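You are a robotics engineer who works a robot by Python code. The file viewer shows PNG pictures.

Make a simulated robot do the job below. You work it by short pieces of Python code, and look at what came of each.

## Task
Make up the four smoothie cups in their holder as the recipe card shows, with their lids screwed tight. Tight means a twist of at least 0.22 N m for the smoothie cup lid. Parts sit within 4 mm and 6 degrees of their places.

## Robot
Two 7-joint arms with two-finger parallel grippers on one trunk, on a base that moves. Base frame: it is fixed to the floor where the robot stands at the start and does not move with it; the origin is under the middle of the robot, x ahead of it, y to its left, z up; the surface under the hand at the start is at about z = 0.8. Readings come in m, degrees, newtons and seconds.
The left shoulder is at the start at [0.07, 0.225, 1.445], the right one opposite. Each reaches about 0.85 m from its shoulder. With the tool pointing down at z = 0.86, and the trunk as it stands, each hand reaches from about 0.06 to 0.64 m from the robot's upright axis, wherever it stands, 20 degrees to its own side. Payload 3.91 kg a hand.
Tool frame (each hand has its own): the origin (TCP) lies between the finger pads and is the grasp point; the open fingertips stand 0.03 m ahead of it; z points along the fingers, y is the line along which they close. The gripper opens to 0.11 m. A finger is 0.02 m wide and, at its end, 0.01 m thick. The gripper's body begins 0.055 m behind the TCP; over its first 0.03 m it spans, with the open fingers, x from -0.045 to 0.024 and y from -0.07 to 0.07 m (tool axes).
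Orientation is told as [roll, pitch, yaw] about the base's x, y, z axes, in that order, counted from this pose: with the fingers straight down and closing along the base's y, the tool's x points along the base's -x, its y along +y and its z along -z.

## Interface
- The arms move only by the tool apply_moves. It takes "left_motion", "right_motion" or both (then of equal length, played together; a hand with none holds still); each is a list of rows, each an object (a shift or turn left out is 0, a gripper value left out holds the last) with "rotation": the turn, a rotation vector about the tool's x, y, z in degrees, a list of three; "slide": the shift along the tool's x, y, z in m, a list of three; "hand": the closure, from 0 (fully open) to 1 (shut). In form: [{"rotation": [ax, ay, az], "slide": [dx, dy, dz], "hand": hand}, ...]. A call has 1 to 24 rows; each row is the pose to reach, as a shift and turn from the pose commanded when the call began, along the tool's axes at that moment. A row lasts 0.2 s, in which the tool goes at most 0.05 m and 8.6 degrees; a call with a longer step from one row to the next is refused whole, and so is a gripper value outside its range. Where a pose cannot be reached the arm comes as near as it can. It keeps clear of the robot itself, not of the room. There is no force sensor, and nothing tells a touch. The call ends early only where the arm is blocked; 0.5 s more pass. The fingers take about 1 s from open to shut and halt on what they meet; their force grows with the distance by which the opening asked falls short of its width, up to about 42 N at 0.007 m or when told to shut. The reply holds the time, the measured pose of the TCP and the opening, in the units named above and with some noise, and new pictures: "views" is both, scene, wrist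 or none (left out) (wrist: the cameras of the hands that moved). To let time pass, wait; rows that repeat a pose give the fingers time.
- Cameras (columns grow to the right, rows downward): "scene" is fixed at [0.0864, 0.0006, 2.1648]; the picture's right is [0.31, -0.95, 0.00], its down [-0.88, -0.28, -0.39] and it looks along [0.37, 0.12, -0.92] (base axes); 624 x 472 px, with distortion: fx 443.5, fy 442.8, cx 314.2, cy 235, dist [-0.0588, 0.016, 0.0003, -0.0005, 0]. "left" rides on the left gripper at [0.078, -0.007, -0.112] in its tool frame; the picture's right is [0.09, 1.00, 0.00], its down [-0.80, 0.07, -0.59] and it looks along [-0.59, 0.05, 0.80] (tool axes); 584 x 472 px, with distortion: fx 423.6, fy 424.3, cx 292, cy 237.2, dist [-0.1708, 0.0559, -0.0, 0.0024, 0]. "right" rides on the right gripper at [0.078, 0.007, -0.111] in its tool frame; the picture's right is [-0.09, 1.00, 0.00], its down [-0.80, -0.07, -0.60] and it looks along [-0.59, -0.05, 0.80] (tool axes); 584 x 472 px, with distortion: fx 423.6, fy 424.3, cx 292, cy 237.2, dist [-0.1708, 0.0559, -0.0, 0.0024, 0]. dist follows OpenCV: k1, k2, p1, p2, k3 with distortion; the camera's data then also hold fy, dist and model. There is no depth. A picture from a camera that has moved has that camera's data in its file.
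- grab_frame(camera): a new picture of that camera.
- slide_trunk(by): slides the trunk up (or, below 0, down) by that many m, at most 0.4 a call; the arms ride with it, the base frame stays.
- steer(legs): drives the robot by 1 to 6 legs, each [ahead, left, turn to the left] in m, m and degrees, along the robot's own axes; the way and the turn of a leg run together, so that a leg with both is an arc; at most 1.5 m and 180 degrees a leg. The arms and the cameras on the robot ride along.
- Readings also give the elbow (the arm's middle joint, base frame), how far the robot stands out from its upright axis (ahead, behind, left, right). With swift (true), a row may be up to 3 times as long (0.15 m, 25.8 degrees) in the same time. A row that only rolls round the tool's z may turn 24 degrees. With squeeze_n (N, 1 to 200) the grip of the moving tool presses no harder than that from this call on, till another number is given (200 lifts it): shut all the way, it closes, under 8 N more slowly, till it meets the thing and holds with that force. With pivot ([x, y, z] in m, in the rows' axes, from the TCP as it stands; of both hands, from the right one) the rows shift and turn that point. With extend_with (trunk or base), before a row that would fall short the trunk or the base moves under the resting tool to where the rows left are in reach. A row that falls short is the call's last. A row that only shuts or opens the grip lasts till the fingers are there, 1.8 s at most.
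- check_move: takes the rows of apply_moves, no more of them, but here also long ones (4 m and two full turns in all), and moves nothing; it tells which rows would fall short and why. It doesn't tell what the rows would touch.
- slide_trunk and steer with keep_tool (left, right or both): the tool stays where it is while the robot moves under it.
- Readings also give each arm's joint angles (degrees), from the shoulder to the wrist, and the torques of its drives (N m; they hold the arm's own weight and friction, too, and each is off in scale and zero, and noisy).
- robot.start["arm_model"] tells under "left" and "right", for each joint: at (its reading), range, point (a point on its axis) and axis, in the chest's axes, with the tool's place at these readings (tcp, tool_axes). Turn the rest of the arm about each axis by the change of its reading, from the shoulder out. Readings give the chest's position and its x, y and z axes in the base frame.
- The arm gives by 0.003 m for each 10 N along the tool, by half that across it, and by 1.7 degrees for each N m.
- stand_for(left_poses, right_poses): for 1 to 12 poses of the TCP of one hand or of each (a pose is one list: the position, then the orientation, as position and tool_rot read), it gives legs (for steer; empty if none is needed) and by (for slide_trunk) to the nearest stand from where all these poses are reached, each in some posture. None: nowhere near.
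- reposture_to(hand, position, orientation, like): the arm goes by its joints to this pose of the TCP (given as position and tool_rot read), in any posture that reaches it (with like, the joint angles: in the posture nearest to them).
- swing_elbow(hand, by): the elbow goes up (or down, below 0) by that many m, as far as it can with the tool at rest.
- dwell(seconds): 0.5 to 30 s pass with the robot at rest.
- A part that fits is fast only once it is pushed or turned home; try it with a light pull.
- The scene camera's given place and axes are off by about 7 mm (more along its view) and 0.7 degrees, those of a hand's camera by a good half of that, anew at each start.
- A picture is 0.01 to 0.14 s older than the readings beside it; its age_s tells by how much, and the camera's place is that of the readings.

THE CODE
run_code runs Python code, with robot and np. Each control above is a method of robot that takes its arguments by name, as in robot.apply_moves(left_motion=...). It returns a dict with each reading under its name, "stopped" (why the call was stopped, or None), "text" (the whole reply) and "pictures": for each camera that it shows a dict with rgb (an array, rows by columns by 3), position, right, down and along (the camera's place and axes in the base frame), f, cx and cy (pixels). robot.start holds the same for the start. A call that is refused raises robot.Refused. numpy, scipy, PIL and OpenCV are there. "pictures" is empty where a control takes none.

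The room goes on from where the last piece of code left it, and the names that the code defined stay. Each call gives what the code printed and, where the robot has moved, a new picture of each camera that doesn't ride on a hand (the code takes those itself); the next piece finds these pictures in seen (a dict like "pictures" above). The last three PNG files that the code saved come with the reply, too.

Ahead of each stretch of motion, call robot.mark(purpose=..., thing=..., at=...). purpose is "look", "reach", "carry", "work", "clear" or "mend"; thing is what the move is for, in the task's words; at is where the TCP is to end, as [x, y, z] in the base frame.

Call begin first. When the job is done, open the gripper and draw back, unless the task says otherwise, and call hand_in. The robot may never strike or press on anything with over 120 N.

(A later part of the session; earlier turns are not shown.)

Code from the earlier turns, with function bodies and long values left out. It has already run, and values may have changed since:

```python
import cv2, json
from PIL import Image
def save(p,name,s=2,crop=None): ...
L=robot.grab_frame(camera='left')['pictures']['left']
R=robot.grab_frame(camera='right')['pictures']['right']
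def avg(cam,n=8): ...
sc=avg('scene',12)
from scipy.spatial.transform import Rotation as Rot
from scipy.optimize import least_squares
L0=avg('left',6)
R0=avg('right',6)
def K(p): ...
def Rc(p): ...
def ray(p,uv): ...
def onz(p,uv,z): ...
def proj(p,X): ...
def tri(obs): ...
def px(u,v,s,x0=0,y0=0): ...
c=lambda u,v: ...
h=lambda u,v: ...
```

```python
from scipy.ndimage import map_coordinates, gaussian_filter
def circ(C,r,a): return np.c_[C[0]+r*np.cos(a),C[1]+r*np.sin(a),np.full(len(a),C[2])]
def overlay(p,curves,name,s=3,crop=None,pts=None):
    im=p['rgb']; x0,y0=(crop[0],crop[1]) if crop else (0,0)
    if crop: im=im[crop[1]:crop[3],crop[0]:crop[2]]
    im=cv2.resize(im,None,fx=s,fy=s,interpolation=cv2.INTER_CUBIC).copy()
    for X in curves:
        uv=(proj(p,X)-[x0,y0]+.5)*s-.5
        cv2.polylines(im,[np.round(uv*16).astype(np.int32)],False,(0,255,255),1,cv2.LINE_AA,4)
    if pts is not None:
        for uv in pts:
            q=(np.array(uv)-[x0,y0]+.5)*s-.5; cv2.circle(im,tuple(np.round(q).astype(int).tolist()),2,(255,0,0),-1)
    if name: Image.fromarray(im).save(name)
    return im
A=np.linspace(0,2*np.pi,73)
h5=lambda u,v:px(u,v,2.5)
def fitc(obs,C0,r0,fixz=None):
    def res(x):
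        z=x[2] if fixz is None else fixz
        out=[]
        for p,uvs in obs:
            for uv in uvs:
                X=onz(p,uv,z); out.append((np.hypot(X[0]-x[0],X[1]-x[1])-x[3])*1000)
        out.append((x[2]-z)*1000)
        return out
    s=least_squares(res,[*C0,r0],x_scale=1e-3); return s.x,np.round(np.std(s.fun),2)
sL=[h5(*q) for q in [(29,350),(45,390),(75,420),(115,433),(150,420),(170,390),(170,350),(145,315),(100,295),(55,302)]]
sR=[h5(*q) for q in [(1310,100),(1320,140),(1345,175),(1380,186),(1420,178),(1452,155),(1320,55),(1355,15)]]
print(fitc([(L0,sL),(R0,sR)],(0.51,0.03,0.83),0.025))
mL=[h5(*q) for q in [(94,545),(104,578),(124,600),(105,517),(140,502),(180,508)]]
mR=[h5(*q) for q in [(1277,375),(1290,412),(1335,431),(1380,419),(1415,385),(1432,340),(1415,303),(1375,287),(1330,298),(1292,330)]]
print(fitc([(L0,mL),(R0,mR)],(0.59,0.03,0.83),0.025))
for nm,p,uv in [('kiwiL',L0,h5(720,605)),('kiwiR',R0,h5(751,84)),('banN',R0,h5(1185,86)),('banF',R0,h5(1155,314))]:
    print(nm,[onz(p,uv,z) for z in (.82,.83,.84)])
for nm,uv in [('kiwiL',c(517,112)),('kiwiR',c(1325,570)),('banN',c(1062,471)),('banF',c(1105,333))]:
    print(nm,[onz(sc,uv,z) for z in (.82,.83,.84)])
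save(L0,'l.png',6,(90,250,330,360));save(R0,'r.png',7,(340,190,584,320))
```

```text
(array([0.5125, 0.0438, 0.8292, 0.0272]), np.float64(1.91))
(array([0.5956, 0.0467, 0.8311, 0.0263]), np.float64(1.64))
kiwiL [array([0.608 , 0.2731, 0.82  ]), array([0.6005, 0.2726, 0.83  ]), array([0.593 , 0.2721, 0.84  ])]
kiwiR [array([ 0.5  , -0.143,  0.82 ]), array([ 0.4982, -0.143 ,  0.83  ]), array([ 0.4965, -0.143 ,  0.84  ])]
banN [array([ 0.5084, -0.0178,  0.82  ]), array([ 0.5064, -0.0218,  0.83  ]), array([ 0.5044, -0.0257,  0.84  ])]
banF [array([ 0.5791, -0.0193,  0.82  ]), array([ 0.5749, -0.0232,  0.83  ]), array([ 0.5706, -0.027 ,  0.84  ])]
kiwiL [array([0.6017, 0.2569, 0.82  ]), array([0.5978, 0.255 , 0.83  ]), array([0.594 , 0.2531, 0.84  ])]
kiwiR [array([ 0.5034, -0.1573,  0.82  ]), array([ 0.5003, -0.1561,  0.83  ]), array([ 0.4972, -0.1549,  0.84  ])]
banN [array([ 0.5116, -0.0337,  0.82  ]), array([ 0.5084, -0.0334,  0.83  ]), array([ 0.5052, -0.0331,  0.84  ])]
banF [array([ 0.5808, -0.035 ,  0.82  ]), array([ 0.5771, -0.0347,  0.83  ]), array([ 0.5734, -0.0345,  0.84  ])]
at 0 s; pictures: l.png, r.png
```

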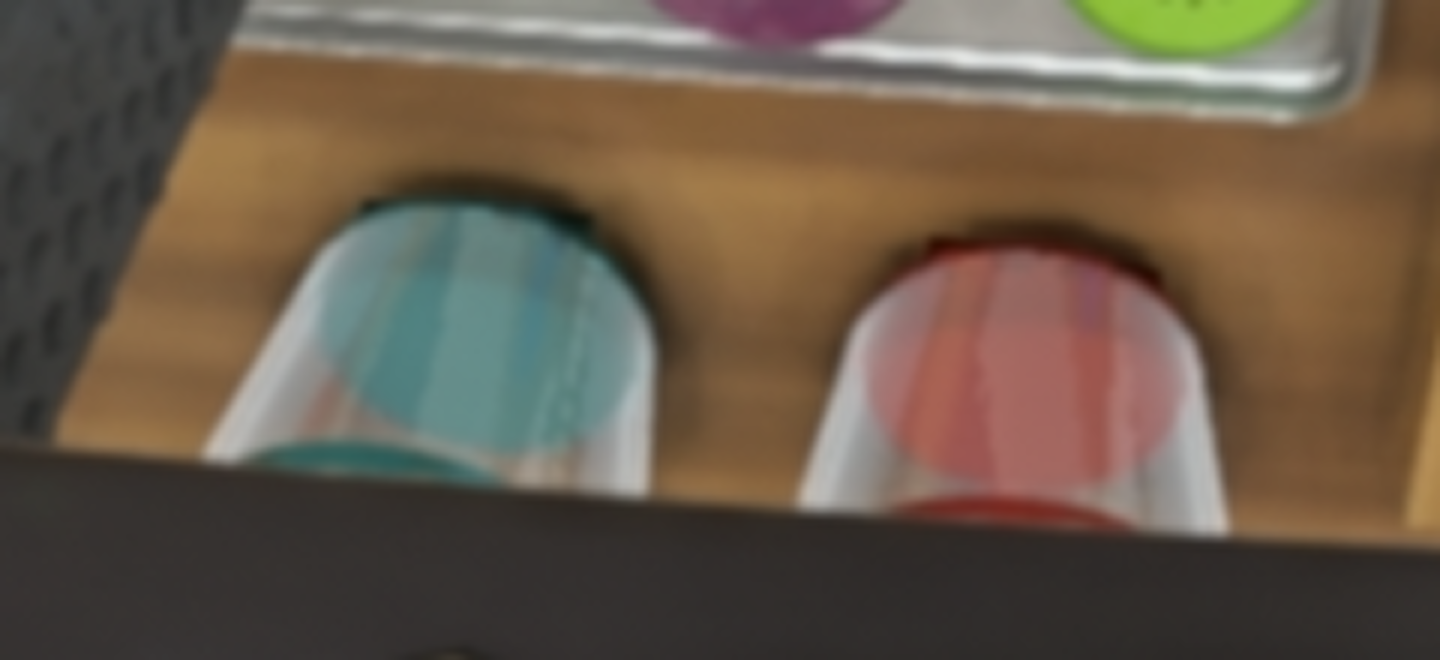

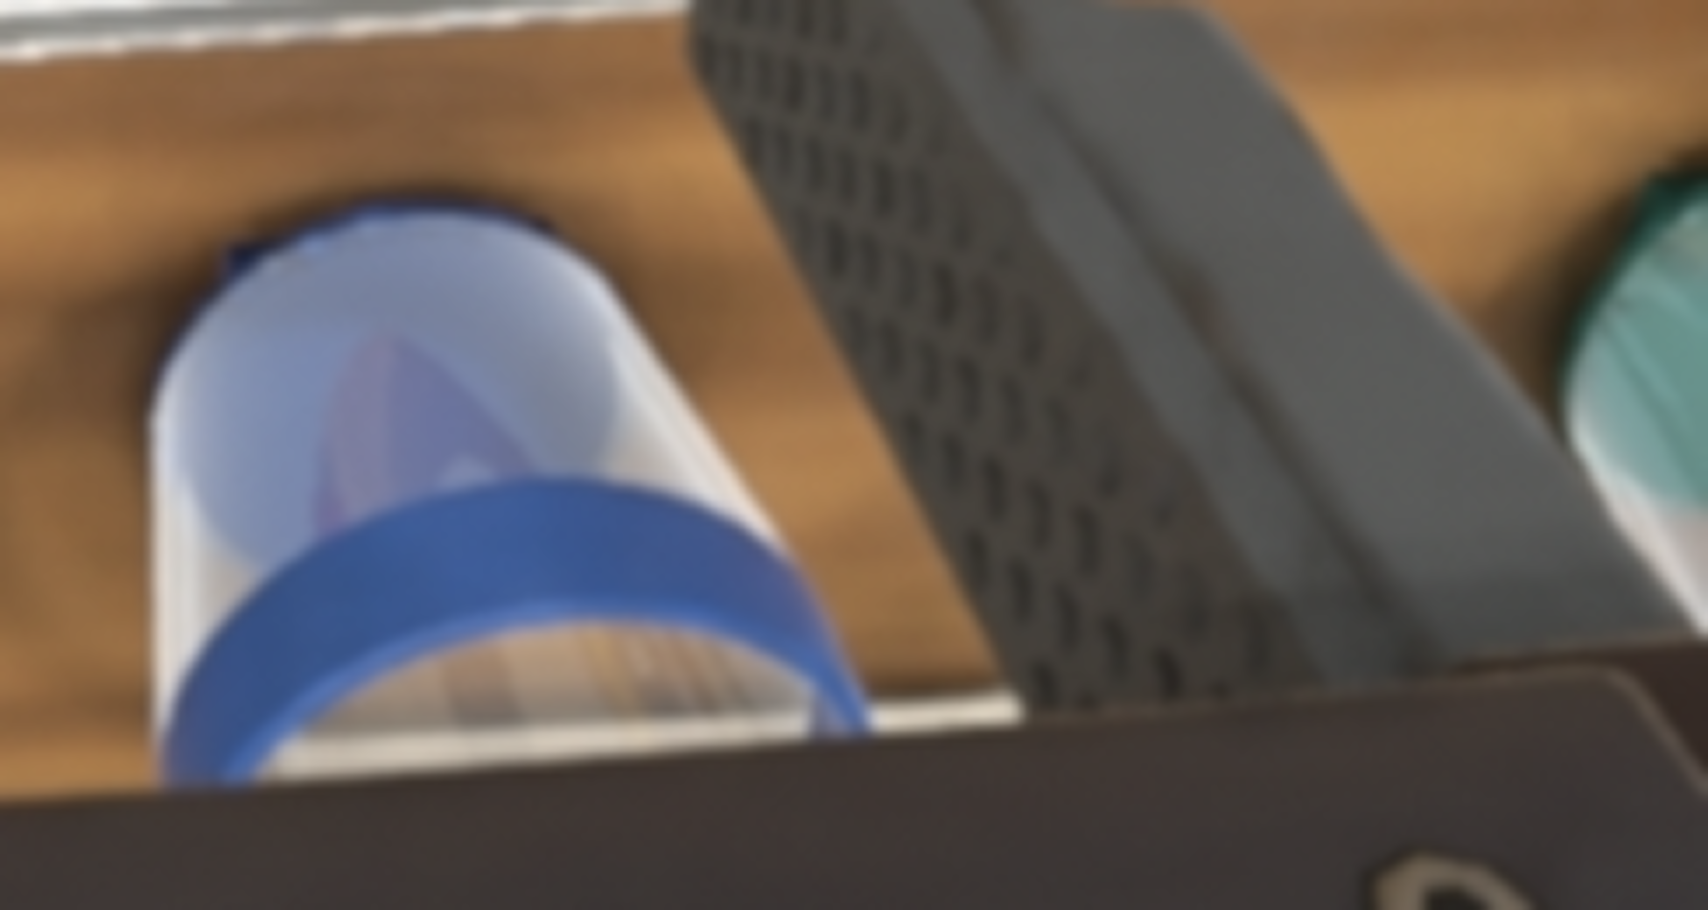

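```python
r7=lambda u,v:px(u,v,7,340,190); l6=lambda u,v:px(u,v,6,90,250)
print('blue foot',[onz(R0,r7(*q),.80) for q in [(224,250),(552,217)]])
print('teal foot',[onz(L0,l6(*q),.80) for q in [(360,202),(592,215)]])
print('red foot',[onz(L0,l6(*q),.80) for q in [(927,240),(1162,273)]])
for z in (.81,.815,.82):
    print('blue base',z,fitc([(R0,[r7(*q) for q in [(153,420),(180,350),(260,270),(350,220),(430,207),(520,225),(590,270)]])],(.67,-.09,z),.035,z))
    print('blue floor',z,fitc([(R0,[r7(*q) for q in [(172,440),(200,510),(260,565),(618,380),(600,430),(590,290)]])],(.67,-.09,z),.035,z))
    print('red floor',z,fitc([(L0,[l6(*q) for q in [(865,380),(890,440),(960,480),(1050,490),(1140,465),(1185,390),(1170,320),(885,320)]])],(.67,.2,z),.035,z))
    print('red base',z,fitc([(L0,[l6(*q) for q in [(850,330),(890,285),(960,253),(1040,247),(1120,265),(1180,315),(1200,350)]])],(.67,.2,z),.035,z))
for z in (.88,.89,.90,.91):
    print('blue rim in',z,fitc([(R0,[r7(*q) for q in [(250,780),(310,710),(400,657),(500,628),(600,620),(700,635),(790,680),(840,730)]])],(.67,-.09,z),.035,z))
    print('blue rim out',z,fitc([(R0,[r7(*q) for q in [(210,780),(280,695),(390,640),(500,608),(610,600),(720,618),(810,665),(870,730)]])],(.67,-.09,z),.035,z))
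print('holder',[onz(L0,h5(*q),.82) for q in [(836,191),(747,85),(589,73),(398,63),(245,59),(68,56),(0,148)]])
print('holder sc',[onz(sc,c(*q),.82) for q in [(360,410),(280,625),(1252,690),(1193,918),(402,490),(495,517),(463,618),(366,588),(1072,698),(1170,728),(1140,832),(1040,800)]])
save(sc,'a.png',12,(285,180,420,255));save(sc,'b.png',14,(120,85,190,155)); save(sc,'c.png',9,(385,315,550,405))
```

```text
blue foot [array([ 0.685 , -0.0882,  0.8   ]), array([ 0.6835, -0.0423,  0.8   ])]
teal foot [array([0.6981, 0.1174, 0.8   ]), array([0.6966, 0.1637, 0.8   ])]
red foot [array([0.6967, 0.2291, 0.8   ]), array([0.7012, 0.275 , 0.8   ])]
blue base 0.81 (array([-753.741 , -284.3045,    0.81  ,  806.1925]), np.float64(7.67))
blue floor 0.81 (array([ 0.7077, -0.0653,  0.81  ,  0.0317]), np.float64(0.55))
red floor 0.81 (array([0.724 , 0.2501, 0.81  , 0.0324]), np.float64(0.68))
red base 0.81 (array([-217.358,   -0.394,    0.81 ,  218.058]), np.float64(9.11))
blue base 0.815 (array([-576.537 , -217.5487,    0.815 ,  616.8277]), np.float64(7.56))
blue floor 0.815 (array([ 0.7037, -0.0665,  0.815 ,  0.0313]), np.float64(0.54))
red floor 0.815 (array([0.7187, 0.2502, 0.815 , 0.0319]), np.float64(0.67))
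red base 0.815 (array([-194.31  ,   -0.2998,    0.815 ,  195.0049]), np.float64(8.98))
blue base 0.82 (array([-230.378 ,  -87.1305,    0.82  ,  246.9118]), np.float64(7.44))
blue floor 0.82 (array([ 0.6996, -0.0677,  0.82  ,  0.0308]), np.float64(0.53))
red floor 0.82 (array([0.7134, 0.2502, 0.82  , 0.0315]), np.float64(0.66))
red base 0.82 (array([-389.7781,   -0.6501,    0.82  ,  390.4683]), np.float64(8.85))
blue rim in 0.88 (array([-561.5315,    8.1426,    0.88  ,  562.2862]), np.float64(7.95))
blue rim out 0.88 (array([-289.3043,    5.5917,    0.88  ,  290.0521]), np.float64(9.02))
blue rim in 0.89 (array([-379.3881,    5.3185,    0.89  ,  380.1113]), np.float64(7.64))
blue rim out 0.89 (array([-777.7637,   15.0116,    0.89  ,  778.5928]), np.float64(8.66))
blue rim in 0.9 (array([ 0.7044, -0.0664,  0.9   ,  0.0381]), np.float64(0.36))
blue rim out 0.9 (array([ 0.7059, -0.0671,  0.9   ,  0.0425]), np.float64(0.4))
blue rim in 0.91 (array([ 0.6935, -0.0696,  0.91  ,  0.0365]), np.float64(0.35))
blue rim out 0.91 (array([ 0.6949, -0.0703,  0.91  ,  0.0407]), np.float64(0.39))
holder [array([0.4419, 0.2964, 0.82  ]), array([0.4121, 0.2652, 0.82  ]), array([0.4122, 0.2174, 0.82  ]), array([0.4121, 0.1588, 0.82  ]), array([0.4123, 0.1101, 0.82  ]), array([0.4124, 0.0512, 0.82  ]), array([0.4417, 0.0198, 0.82  ])]
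holder sc [array([0.4413, 0.2761, 0.82  ]), array([0.3374, 0.2752, 0.82  ]), array([ 0.4411, -0.1395,  0.82  ]), array([ 0.338 , -0.1397,  0.82  ]), array([0.412 , 0.2452, 0.82  ]), array([0.4131, 0.2014, 0.82  ]), array([0.3653, 0.1996, 0.82  ]), array([0.3648, 0.245 , 0.82  ]), array([ 0.4136, -0.0653,  0.82  ]), array([ 0.4139, -0.1095,  0.82  ]), array([ 0.3664, -0.1087,  0.82  ]), array([ 0.3665, -0.0639,  0.82  ])]
at 0 s; pictures: a.png, b.png, c.png
```

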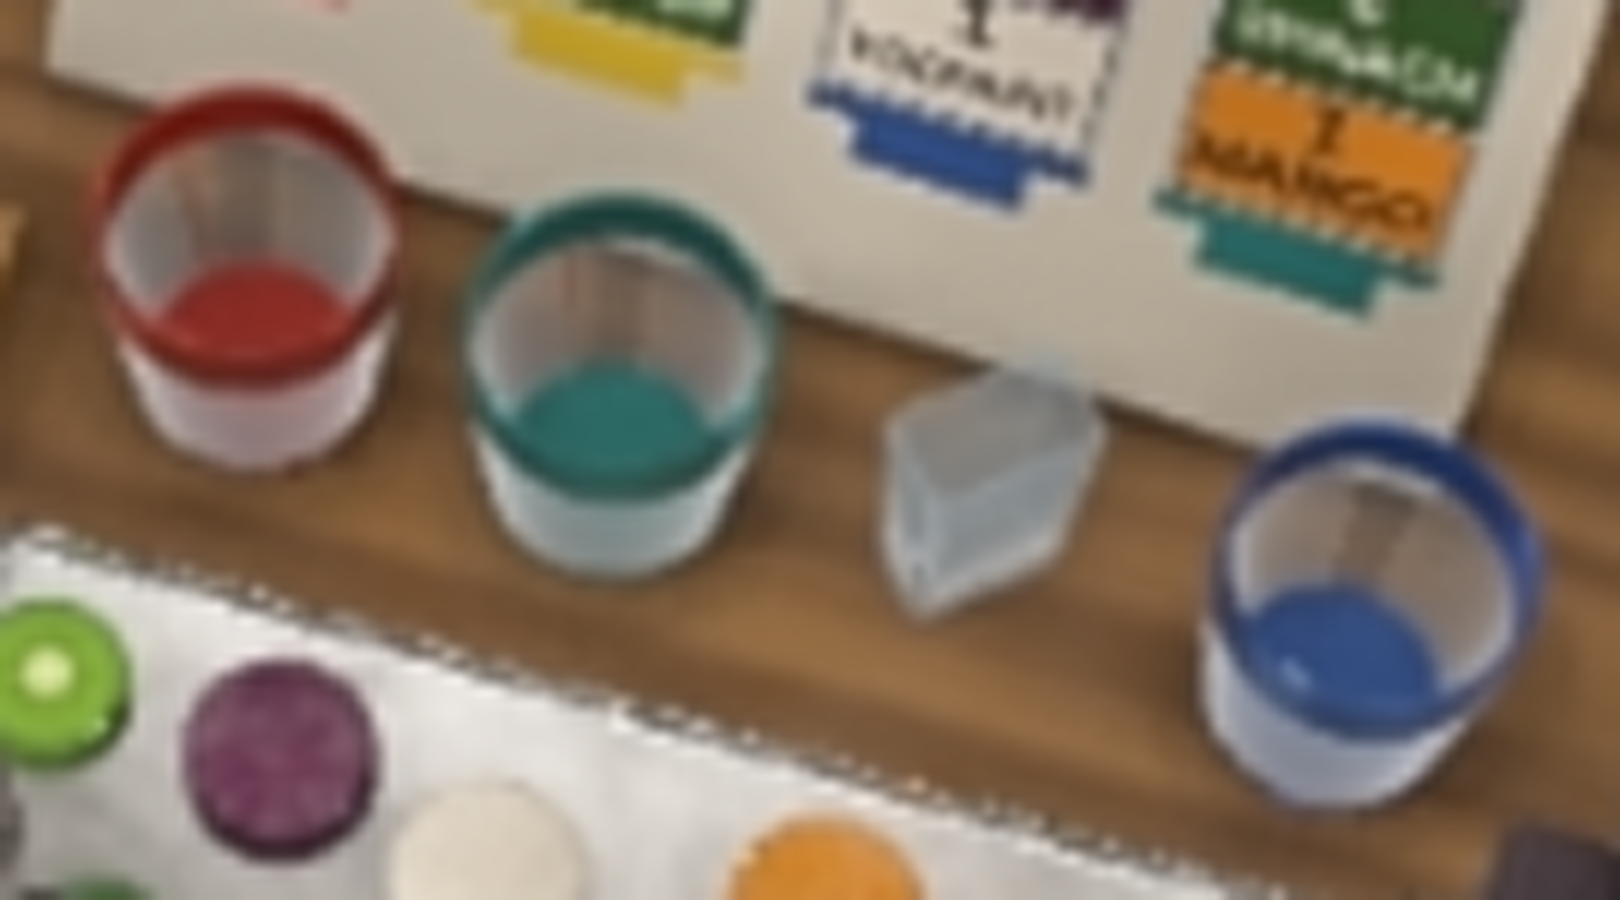

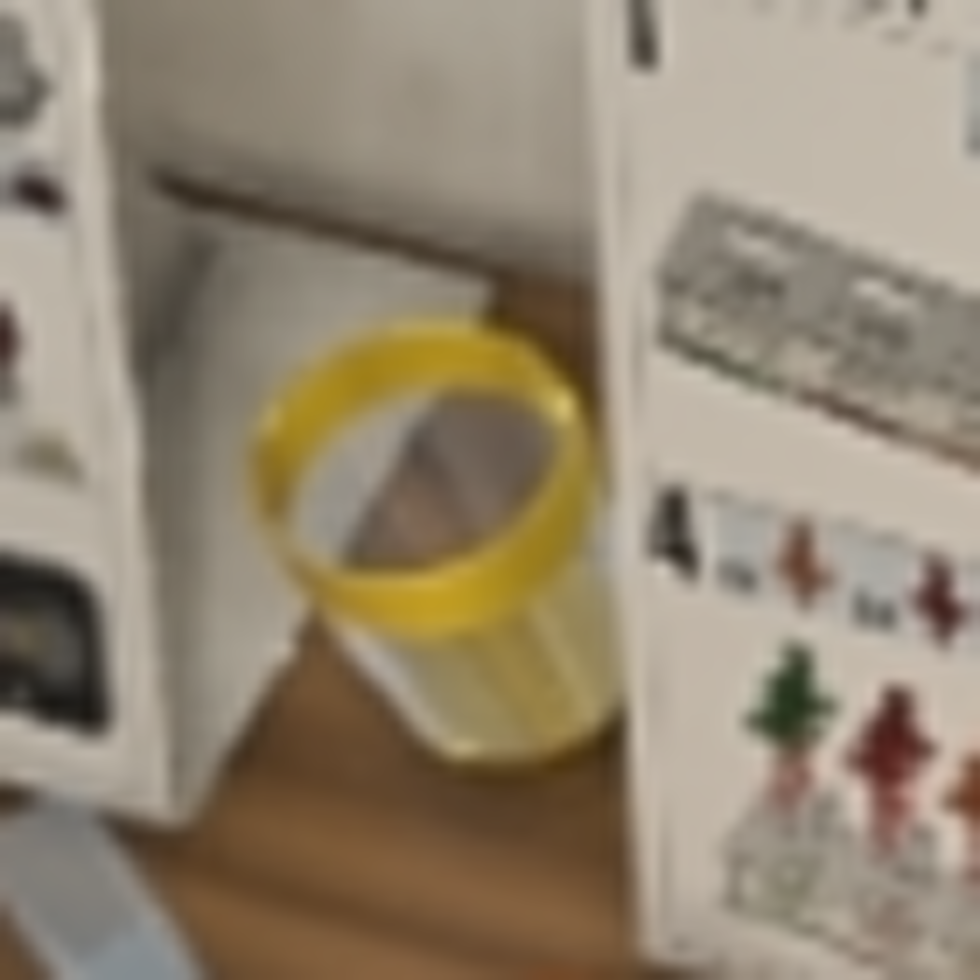

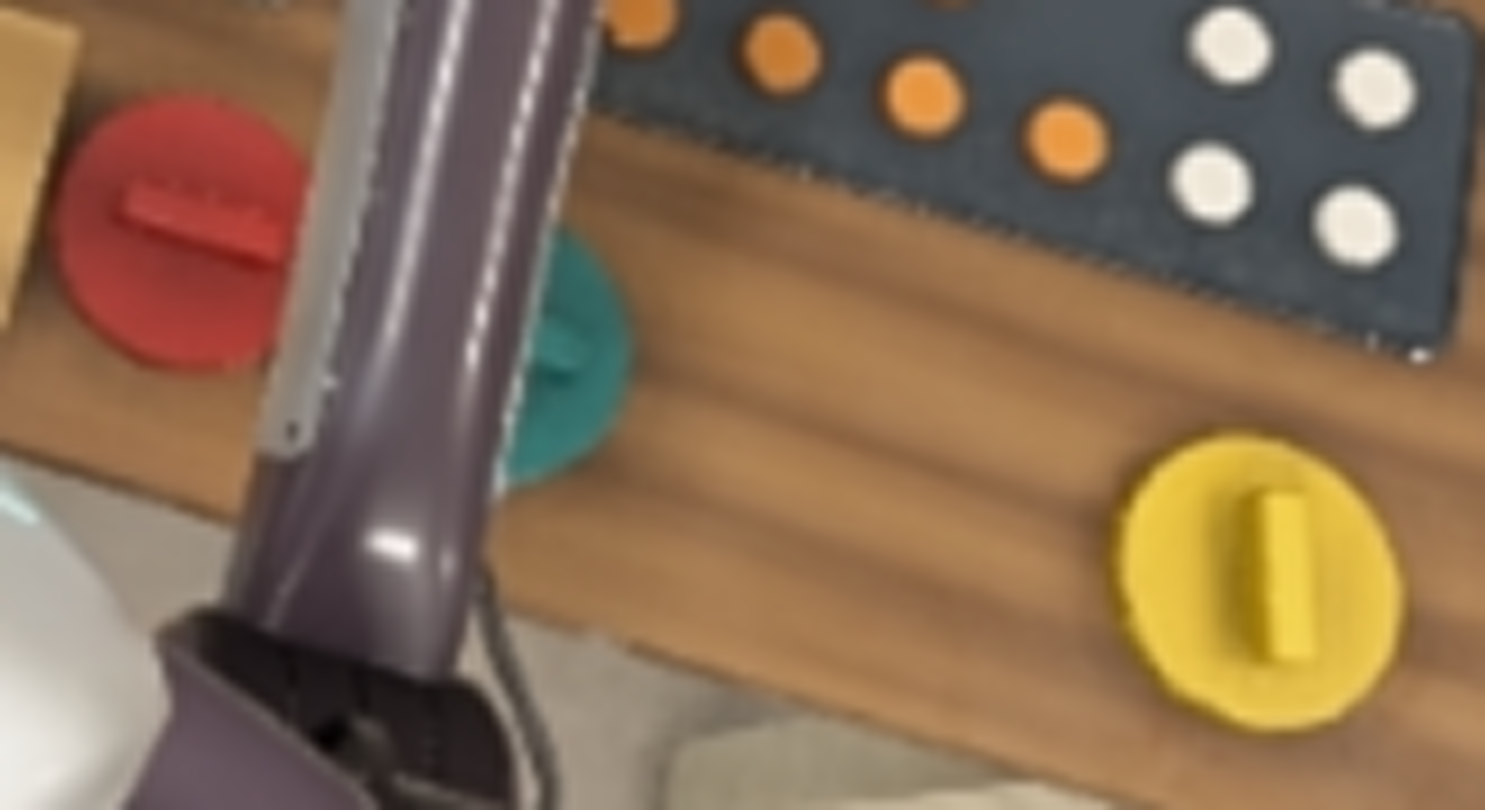

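```python
def corr_scene(p,d):
    q=dict(p); Rm=Rot.from_rotvec(d[3:]).as_matrix()@Rc(p)
    q['position']=np.array(p['position'])+d[:3]; q['right'],q['down'],q['along']=Rm.T; return q
pairs=[(onz(L0,h5(720,605),.83),c(517,112)),(onz(L0,h(436,466),.83),c(653,158)),(onz(L0,h(319,287),.83),c(693,364)),
(np.array([.5125,.0438,.83]),c(927,420)),(np.array([.5956,.0467,.83]),c(971,252)),(onz(R0,h5(751,84),.83),c(1325,570)),(onz(R0,h5(1185,86),.83),c(1062,471)),(onz(R0,h5(1155,314),.83),c(1105,333)),
(onz(L0,h5(836,191),.82),c(360,410)),(onz(L0,h5(747,85),.82),c(402,490)),(onz(L0,h5(589,73),.82),c(495,517)),(onz(L0,h5(398,63),.82),c(619,557)),
(onz(R0,h5(88,195),.812),px(539,423,4,340,200)),(onz(R0,h5(225,170),.812),px(475,405,4,340,200))]
pairs=pairs[:12]
def res(d):
    q=corr_scene(sc,d); return np.r_[np.concatenate([proj(q,X)[0]-uv for X,uv in pairs])/0.7,d[:3]/[.005,.005,.01],d[3:]/np.radians(.5)]
s=least_squares(res,np.zeros(6)); dS=s.x; print(dS,np.round(s.fun,1))
S=corr_scene(sc,dS)
a12=lambda u,v:px(u,v,12,285,180); b14=lambda u,v:px(u,v,14,120,85); c9=lambda u,v:px(u,v,9,385,315); b4=lambda u,v:px(u,v,4,0,30)
for nm,uv in [('red',a12(248,232)),('teal',a12(622,337)),('blue',a12(1378,572)),('yel',b14(420,455))]: print(nm,onz(S,uv,.9))
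print('yellow base front',onz(S,b14(500,765),.812))
print('juicer card bottom R',onz(S,b14(175,825),.8),'its foot back',onz(S,b14(490,285),.8),'lolly bottom L',onz(S,b4(668,497),.8),'lolly bottom R',onz(S,b4(1090,607),.8),'juicer bottom L',onz(S,b4(155,350),.8))
for z in (1.0,1.05,1.1): print(z,'juicer top R',onz(S,b4(494,135),z),'lolly top L',onz(S,b4(648,174),z),'lolly top R',onz(S,b4(1120,288),z),'shake top L',onz(S,px(195,68,9,280,98),z),'shake top R',onz(S,px(1368,396,9,280,98),z))
print('shake bottom',onz(S,a12(48,68),.8),onz(S,a12(1450,475),.8))
print('wall',onz(S,b14(160,180),.8),'edge',onz(S,c9(0,440),.8),onz(S,b4(0,810),.8))
print('lids',[onz(S,uv,.82) for uv in (c(163,478),c9(195,232),c9(490,350),c9(1258,582))])
print('mould',onz(S,a12(990,430),.88),onz(S,a12(925,610),.8))
print('legs', onz(S,px(220,980,4,200,90),0.),onz(S,b4(270,980),0.))
print(robot.stand_for(left_poses=[[0.72,0.25,0.9,0,0,0]]))
save(sc,'a.png',2.5)
```

```text
[-0.0016  0.0013  0.0155  0.011   0.003  -0.0048] [-0.2 -0.3 -0.8  0.2 -0.4 -0.5  0.6 -0.1  0.5  0.4 -0.2 -0.3  0.8  0.5  0.6  0.8 -0.8 -0.4 -0.9 -0.5  0.5  0.3  0.3 -0.1 -0.3  0.3  1.6  1.3  0.3
 -0.5]
red [0.7123 0.248  0.9   ]
teal [0.712  0.1422 0.9   ]
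blue [ 0.7053 -0.0675  0.9   ]
yel [0.8626 0.888  0.9   ]
yellow base front [0.829  0.8814 0.812 ]
juicer card bottom R [0.7922 0.9662 0.8   ] its foot back [0.9828 0.9649 0.8   ] lolly bottom L [0.788  0.8184 0.8   ] lolly bottom R [0.7932 0.4022 0.8   ] juicer bottom L [0.7968 1.3904 0.8   ]
1.0 juicer top R [0.9898 1.0192 1.    ] lolly top L [0.987  0.8642 1.    ] lolly top R [0.9868 0.4249 1.    ] shake top L [0.9941 0.3512 1.    ] shake top R [ 0.9803 -0.0915  1.    ]
1.05 juicer top R [0.9514 0.9761 1.05  ] lolly top L [0.9487 0.8277 1.05  ] lolly top R [0.9486 0.407  1.05  ] shake top L [0.9556 0.3364 1.05  ] shake top R [ 0.9424 -0.0876  1.05  ]
1.1 juicer top R [0.9131 0.933  1.1   ] lolly top L [0.9105 0.7911 1.1   ] lolly top R [0.9104 0.3891 1.1   ] shake top L [0.917  0.3216 1.1   ] shake top R [ 0.9044 -0.0836  1.1   ]
shake bottom [0.7958 0.341  0.8   ] [ 0.7897 -0.0856  0.8   ]
wall [0.99   1.0741 0.8   ] edge [ 0.3005 -0.1361  0.8   ] [0.3194 1.2531 0.8   ]
lids [array([0.384 , 0.3688, 0.82  ]), array([ 0.3834, -0.18  ,  0.82  ]), array([ 0.3744, -0.2836,  0.82  ]), array([ 0.3749, -0.5427,  0.82  ])]
mould [0.7246 0.0414 0.88  ] [0.7038 0.0468 0.8   ]
legs [ 0.3673  0.4243 -0.    ] [0.3552 1.48   0.    ]
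{'stopped': None, 'text': 'legs: [[0.15, 0.0, 0.0]]\nby: -0.2', 'legs': [[0.15, 0.0, 0.0]], 'by': -0.2, 'pictures': {}}
at 0 s; pictures: scene, a.png
```

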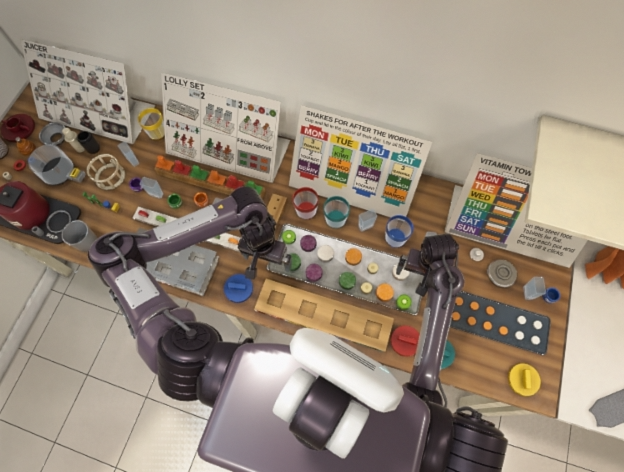

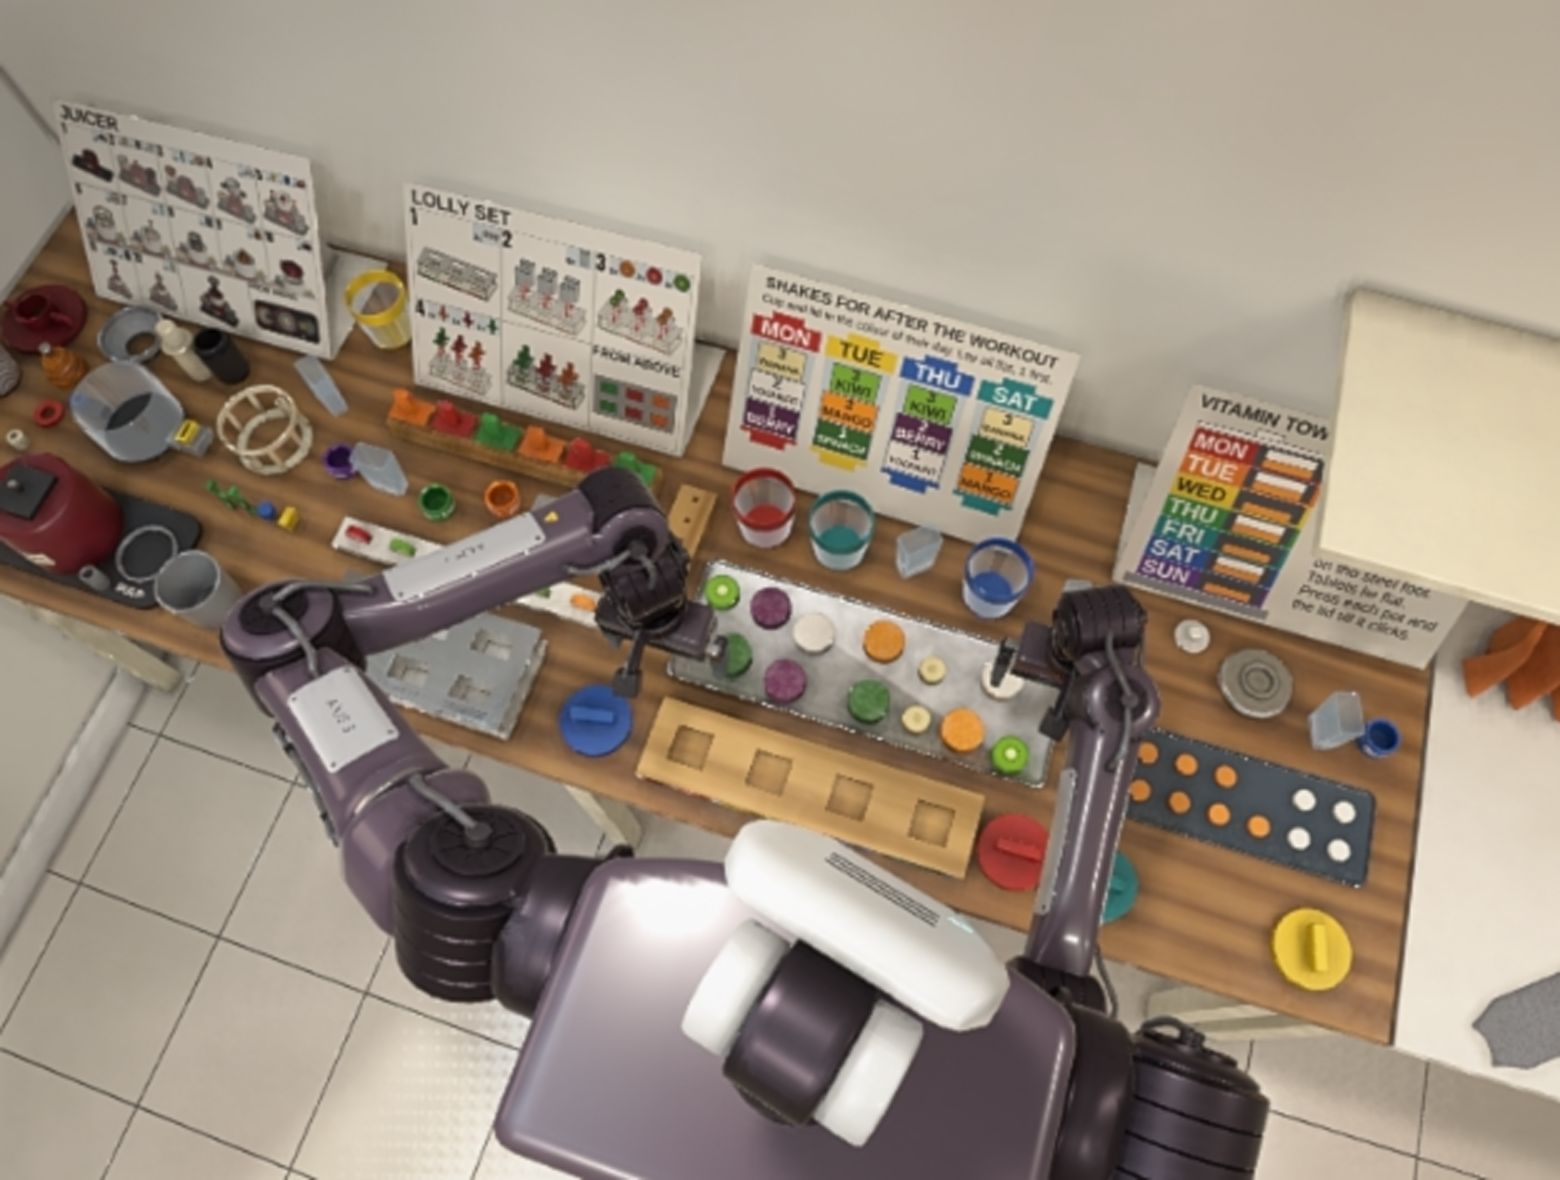

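```python
AM=robot.start['arm_model']
D0=np.diag([-1.,1,-1])
def RM(rpy): return Rot.from_euler('xyz',rpy,degrees=True).as_matrix()@D0
def RPY(M): return Rot.from_matrix(M@D0).as_euler('xyz',degrees=True)
def fk(hd,q,allp=False):
    m=AM[hd]; Rm=np.eye(3); t=np.zeros(3); pts=[]
    for i in range(7):
        a=np.array(m['axis'][i]); a=a/np.linalg.norm(a); p=np.array(m['point'][i])
        pts.append(Rm@p+t)
        Ri=Rot.from_rotvec(a*np.radians(q[i]-m['at'][i])).as_matrix()
        t=t+Rm@(p-Ri@p); Rm=Rm@Ri
    P=Rm@np.array(m['tcp'])+t; M=Rm@np.array(m['tool_axes']).T
    return (P,M,np.array(pts)) if allp else (P,M)
st=robot.start
CP=np.array(st['chest position']); CA=np.array(st['chest axes']).T
for hd in('left','right'):
    P,M=fk(hd,st[hd+'_joint angles']); print(CP+CA@P,RPY(CA@M),CP+CA.T@P,RPY(CA.T@M))
def toolcam(p,pos,rpy):
    M=RM(rpy); q=dict(p); q['position']=M.T@(np.array(p['position'])-pos); q['right'],q['down'],q['along']=(M.T@Rc(p)).T; return q
TL=toolcam(L0,st['left_position'],st['left_tool_rot']); TR=toolcam(R0,st['right_position'],st['right_tool_rot'])
for T in(TL,TR): print(T['position'],T['right'],T['down'],T['along'])
def fing(w):
    out=[]
    for sg in(1,-1):
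        y=sg*w/2; out.append(np.array([[.01,y,-.055],[.01,y,.03],[-.01,y,.03],[-.01,y,-.055]]))
        y2=sg*(w/2+.01); out.append(np.array([[.01,y,.03],[.01,y2,.03],[.01,y2,-.055]]))
        for z in (.02,.01,0,-.01,-.02,-.03): out.append(np.array([[.01,y,z],[.01,y2,z]]))
    return out
overlay(TL,fing(.11),'l.png',3,(0,140,584,400)); overlay(TR,fing(.11),'r.png',3,(0,140,584,400));
```

```text
[0.4053 0.261  1.0537] [-0.1092 -1.2285 -0.171 ] [0.4253 0.2619 1.0739] [ 0.026  -4.2191 -0.1775]
[ 0.4974 -0.1518  1.035 ] [-0.1299 -1.4742 -0.1915] [ 0.5183 -0.1509  1.0591] [ 0.0065 -4.4648 -0.1986]
[ 0.0773 -0.0068 -0.1115] [0.0876 0.9961 0.0008] [-0.8009  0.0709 -0.5946] [-0.5923  0.0514  0.8041]
[ 0.0775  0.0065 -0.1119] [-0.0896  0.9959  0.0009] [-0.8012 -0.0716 -0.5941] [-0.5916 -0.0539  0.8045]
at 0 s; pictures: l.png, r.png
```

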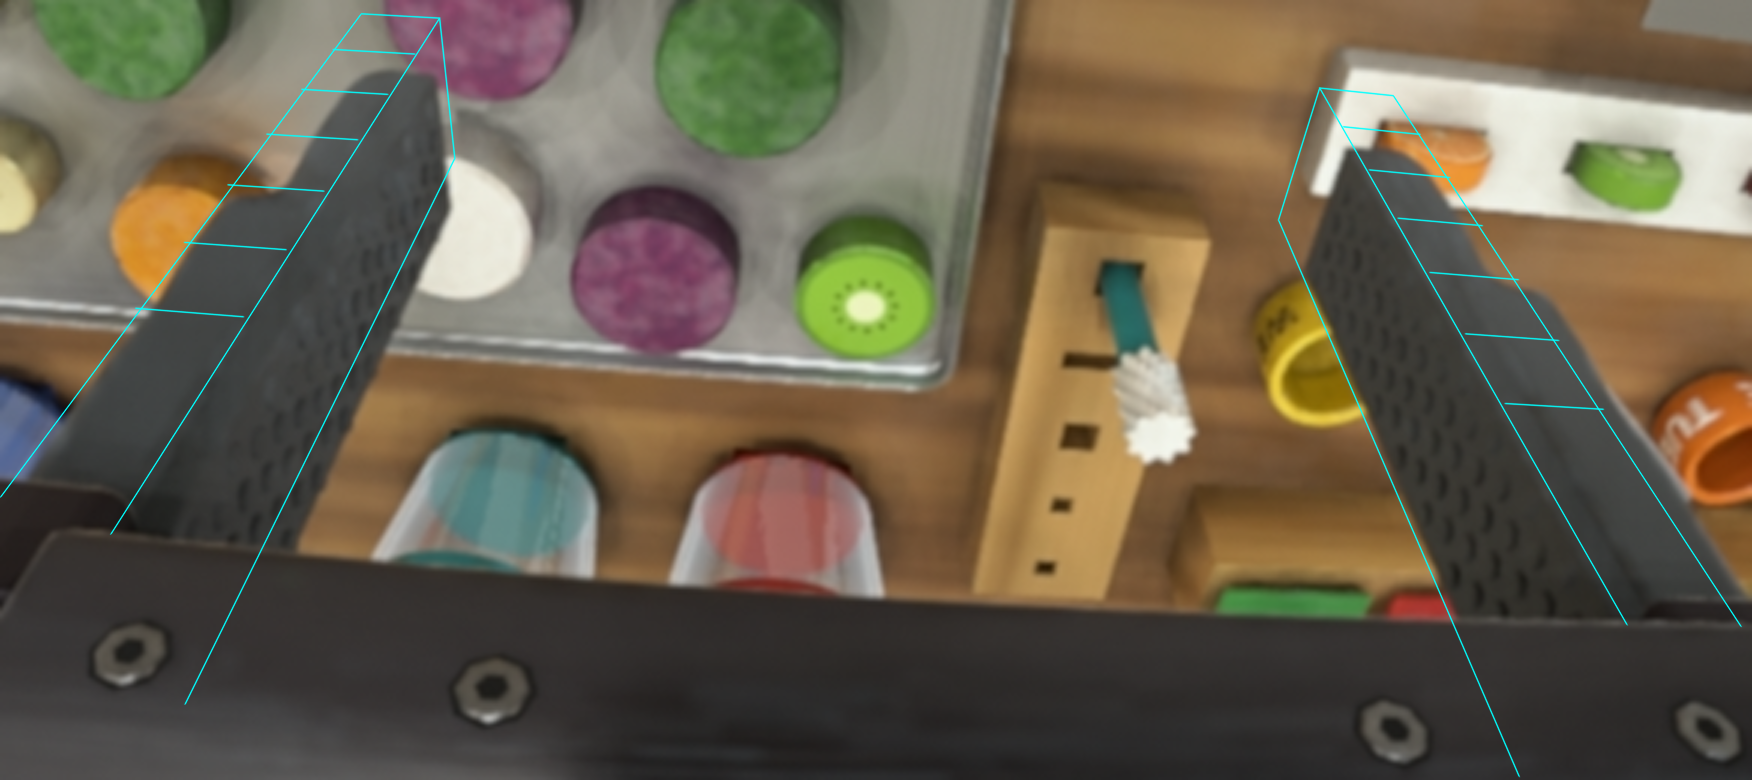

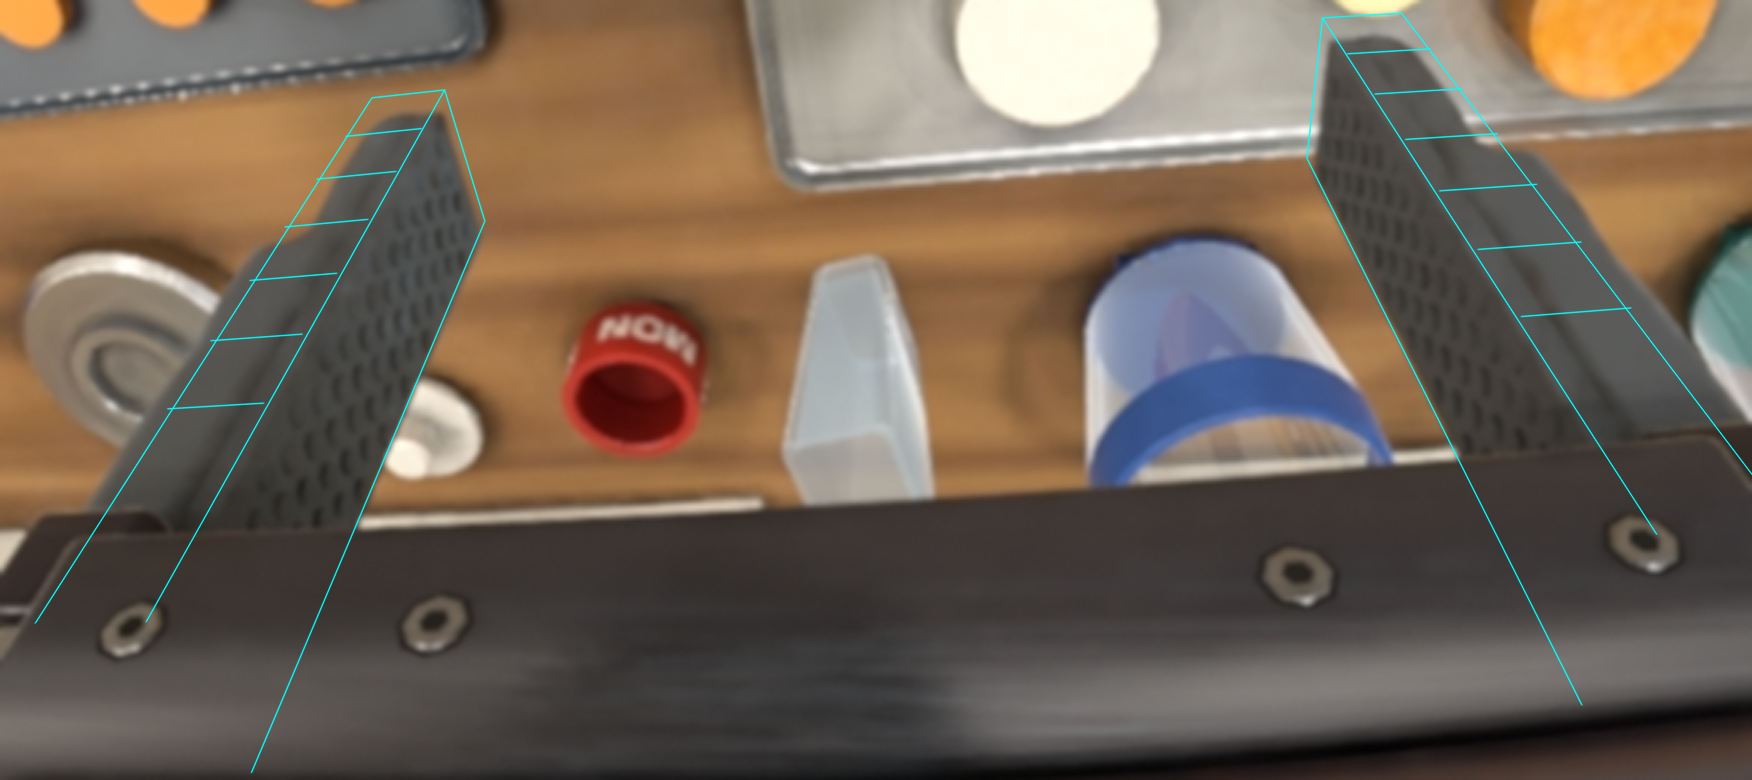

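```python
for pt in (-30,-40,-50,-60):
    print(pt,robot.stand_for(left_poses=[[0.862,0.889,0.885,0,pt,0]])['text'].replace('\n',' '))
for pt in (0,-15,-25,-35):
    print(pt,'L',robot.stand_for(left_poses=[[0.715,0.25,0.89,0,pt,0],[0.389,0.24,0.89,0,pt,0]])['text'].replace('\n',' '),
      'R',robot.stand_for(right_poses=[[0.71,-0.067,0.89,0,pt,0],[0.389,0.03,0.89,0,pt,0],[0.715,0.142,0.89,0,pt,0],[0.389,-0.08,0.89,0,pt,0]])['text'].replace('\n',' '))
print(robot.stand_for(left_poses=[[0.605,0.27,0.85,0,0,0],[0.389,0.24,0.9,0,0,0],[0.605,0.2,0.85,0,0,0],[0.389,0.03,0.9,0,0,0]],right_poses=[[0.595,0.047,0.85,0,0,0],[0.389,0.135,0.9,0,0,0],[0.375,-0.543,0.85,0,0,0],[0.389,0.24,0.95,0,0,0]])['text'])
print(robot.start['text'])
for hd in ('left','right'):
    P=np.array(AM[hd]['point']); print(np.linalg.norm(np.diff(P,axis=0),axis=1), CP+CA@P[3], st[hd+'_elbow'])
```

```text
-30 legs: [[0.3, 0.75, 0.0]] by: -0.1
-40 legs: [[0.3, 0.75, 0.0]] by: -0.1
-50 legs: [[0.15, 0.675, 0.0]] by: -0.3
-60 legs: [[0.15, 0.675, 0.0]] by: -0.3
0 L legs: [[0.15, 0.0, 0.0]] by: -0.2 R legs: [[0.3, 0.075, 0.0]] by: -0.1
-15 L legs: [[0.15, 0.0, 0.0]] by: -0.1 R legs: [[0.225, 0.15, 0.0]] by: -0.1
-25 L legs: [[0.075, 0.0, 0.0]] by: -0.2 R legs: [[0.225, 0.075, 0.0]] by: -0.1
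-35 L legs: [[0.15, 0.0, 0.0]] by: -0.1 R legs: [[0.225, 0.075, 0.0]] by: -0.1
legs: [[0.075, 0.075, 0.0]]
by: -0.5
time_s: 0.0
left_position: [0.4314, 0.2632, 1.0467]
left_tool_rot: [-0.2, 0.2, -0.1]
left_grip_width: 0.1099
left_joint angles: [54.3, 59.7, -70.9, 108.3, -82.4, -21.0, 133.9]
left_joint torques: [11.25, 4.41, 6.49, 3.3, 0.06, -0.07, -0.05]
left_elbow: [0.2079, 0.4742, 1.3513]
right_position: [0.5223, -0.1496, 1.0256]
right_tool_rot: [-0.1, 0.1, -0.2]
right_grip_width: 0.11
right_joint angles: [10.8, -5.8, -2.2, 93.2, -23.5, -103.9, 26.2]
right_joint torques: [12.06, -1.49, 0.97, 6.95, 0.13, -0.18, -0.09]
right_elbow: [0.1448, -0.1942, 1.1558]
trunk travel left (down, up): [-0.94, 0.0]
robot x, y, heading: [0.0011, -0.0023, 0.3]
stands out: [0.573, 0.264, 0.55, 0.284]
chest position: [0.0387, 0.0009, 1.4464]
chest axes: [[0.9997, 0.0, -0.0261], [0.0, 1.0, -0.0011], [0.0261, 0.0011, 0.9997]]
[0.07   0.0901 0.2109 0.2857 0.0751 0.055 ] [0.2109 0.4738 1.3514] [0.2079, 0.4742, 1.3513]
[0.07   0.09   0.211  0.2857 0.0749 0.0551] [ 0.1464 -0.1944  1.1547] [0.1448, -0.1942, 1.1558]
at 0 s; pictures: scene
```

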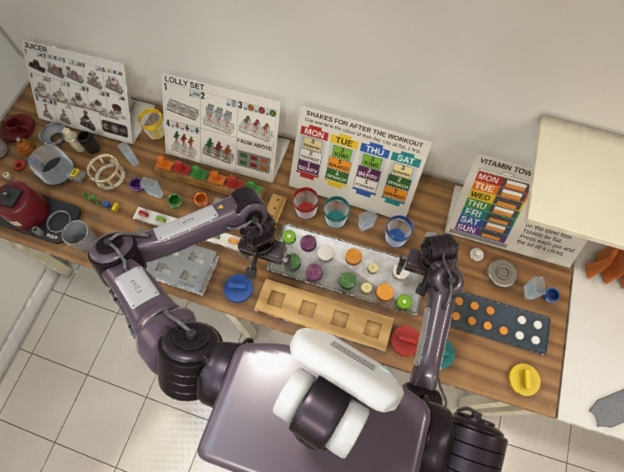

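```python
def tool_lines(pos,rpy,w):
    M=RM(rpy); return [np.array(pos)+f@M.T for f in fing(w)[:2]+fing(w)[8:10]]+[np.array(pos)+np.array([[0,0,0],[0,0,-.19]])@M.T]
cur=[]
for hd in('left','right'):
    cur+=tool_lines(st[hd+'_position'],st[hd+'_tool_rot'],.11)
    P,M,pts=fk(hd,st[hd+'_joint angles'],True); cur.append(CP+np.r_[pts,[P]]@CA.T)
overlay(S,cur,'a.png',4,(80,170,500,450))
o,d=ray(L0,h5(967,717)); b=onz(L0,h5(935,585),.83); t=np.hypot(*(b-o)[:2])/np.hypot(*d[:2]); print('brush',b,o+t*d)
```

```text
brush [0.5836 0.354  0.83  ] [0.5838 0.3536 0.9039]
at 0 s; pictures: a.png
```

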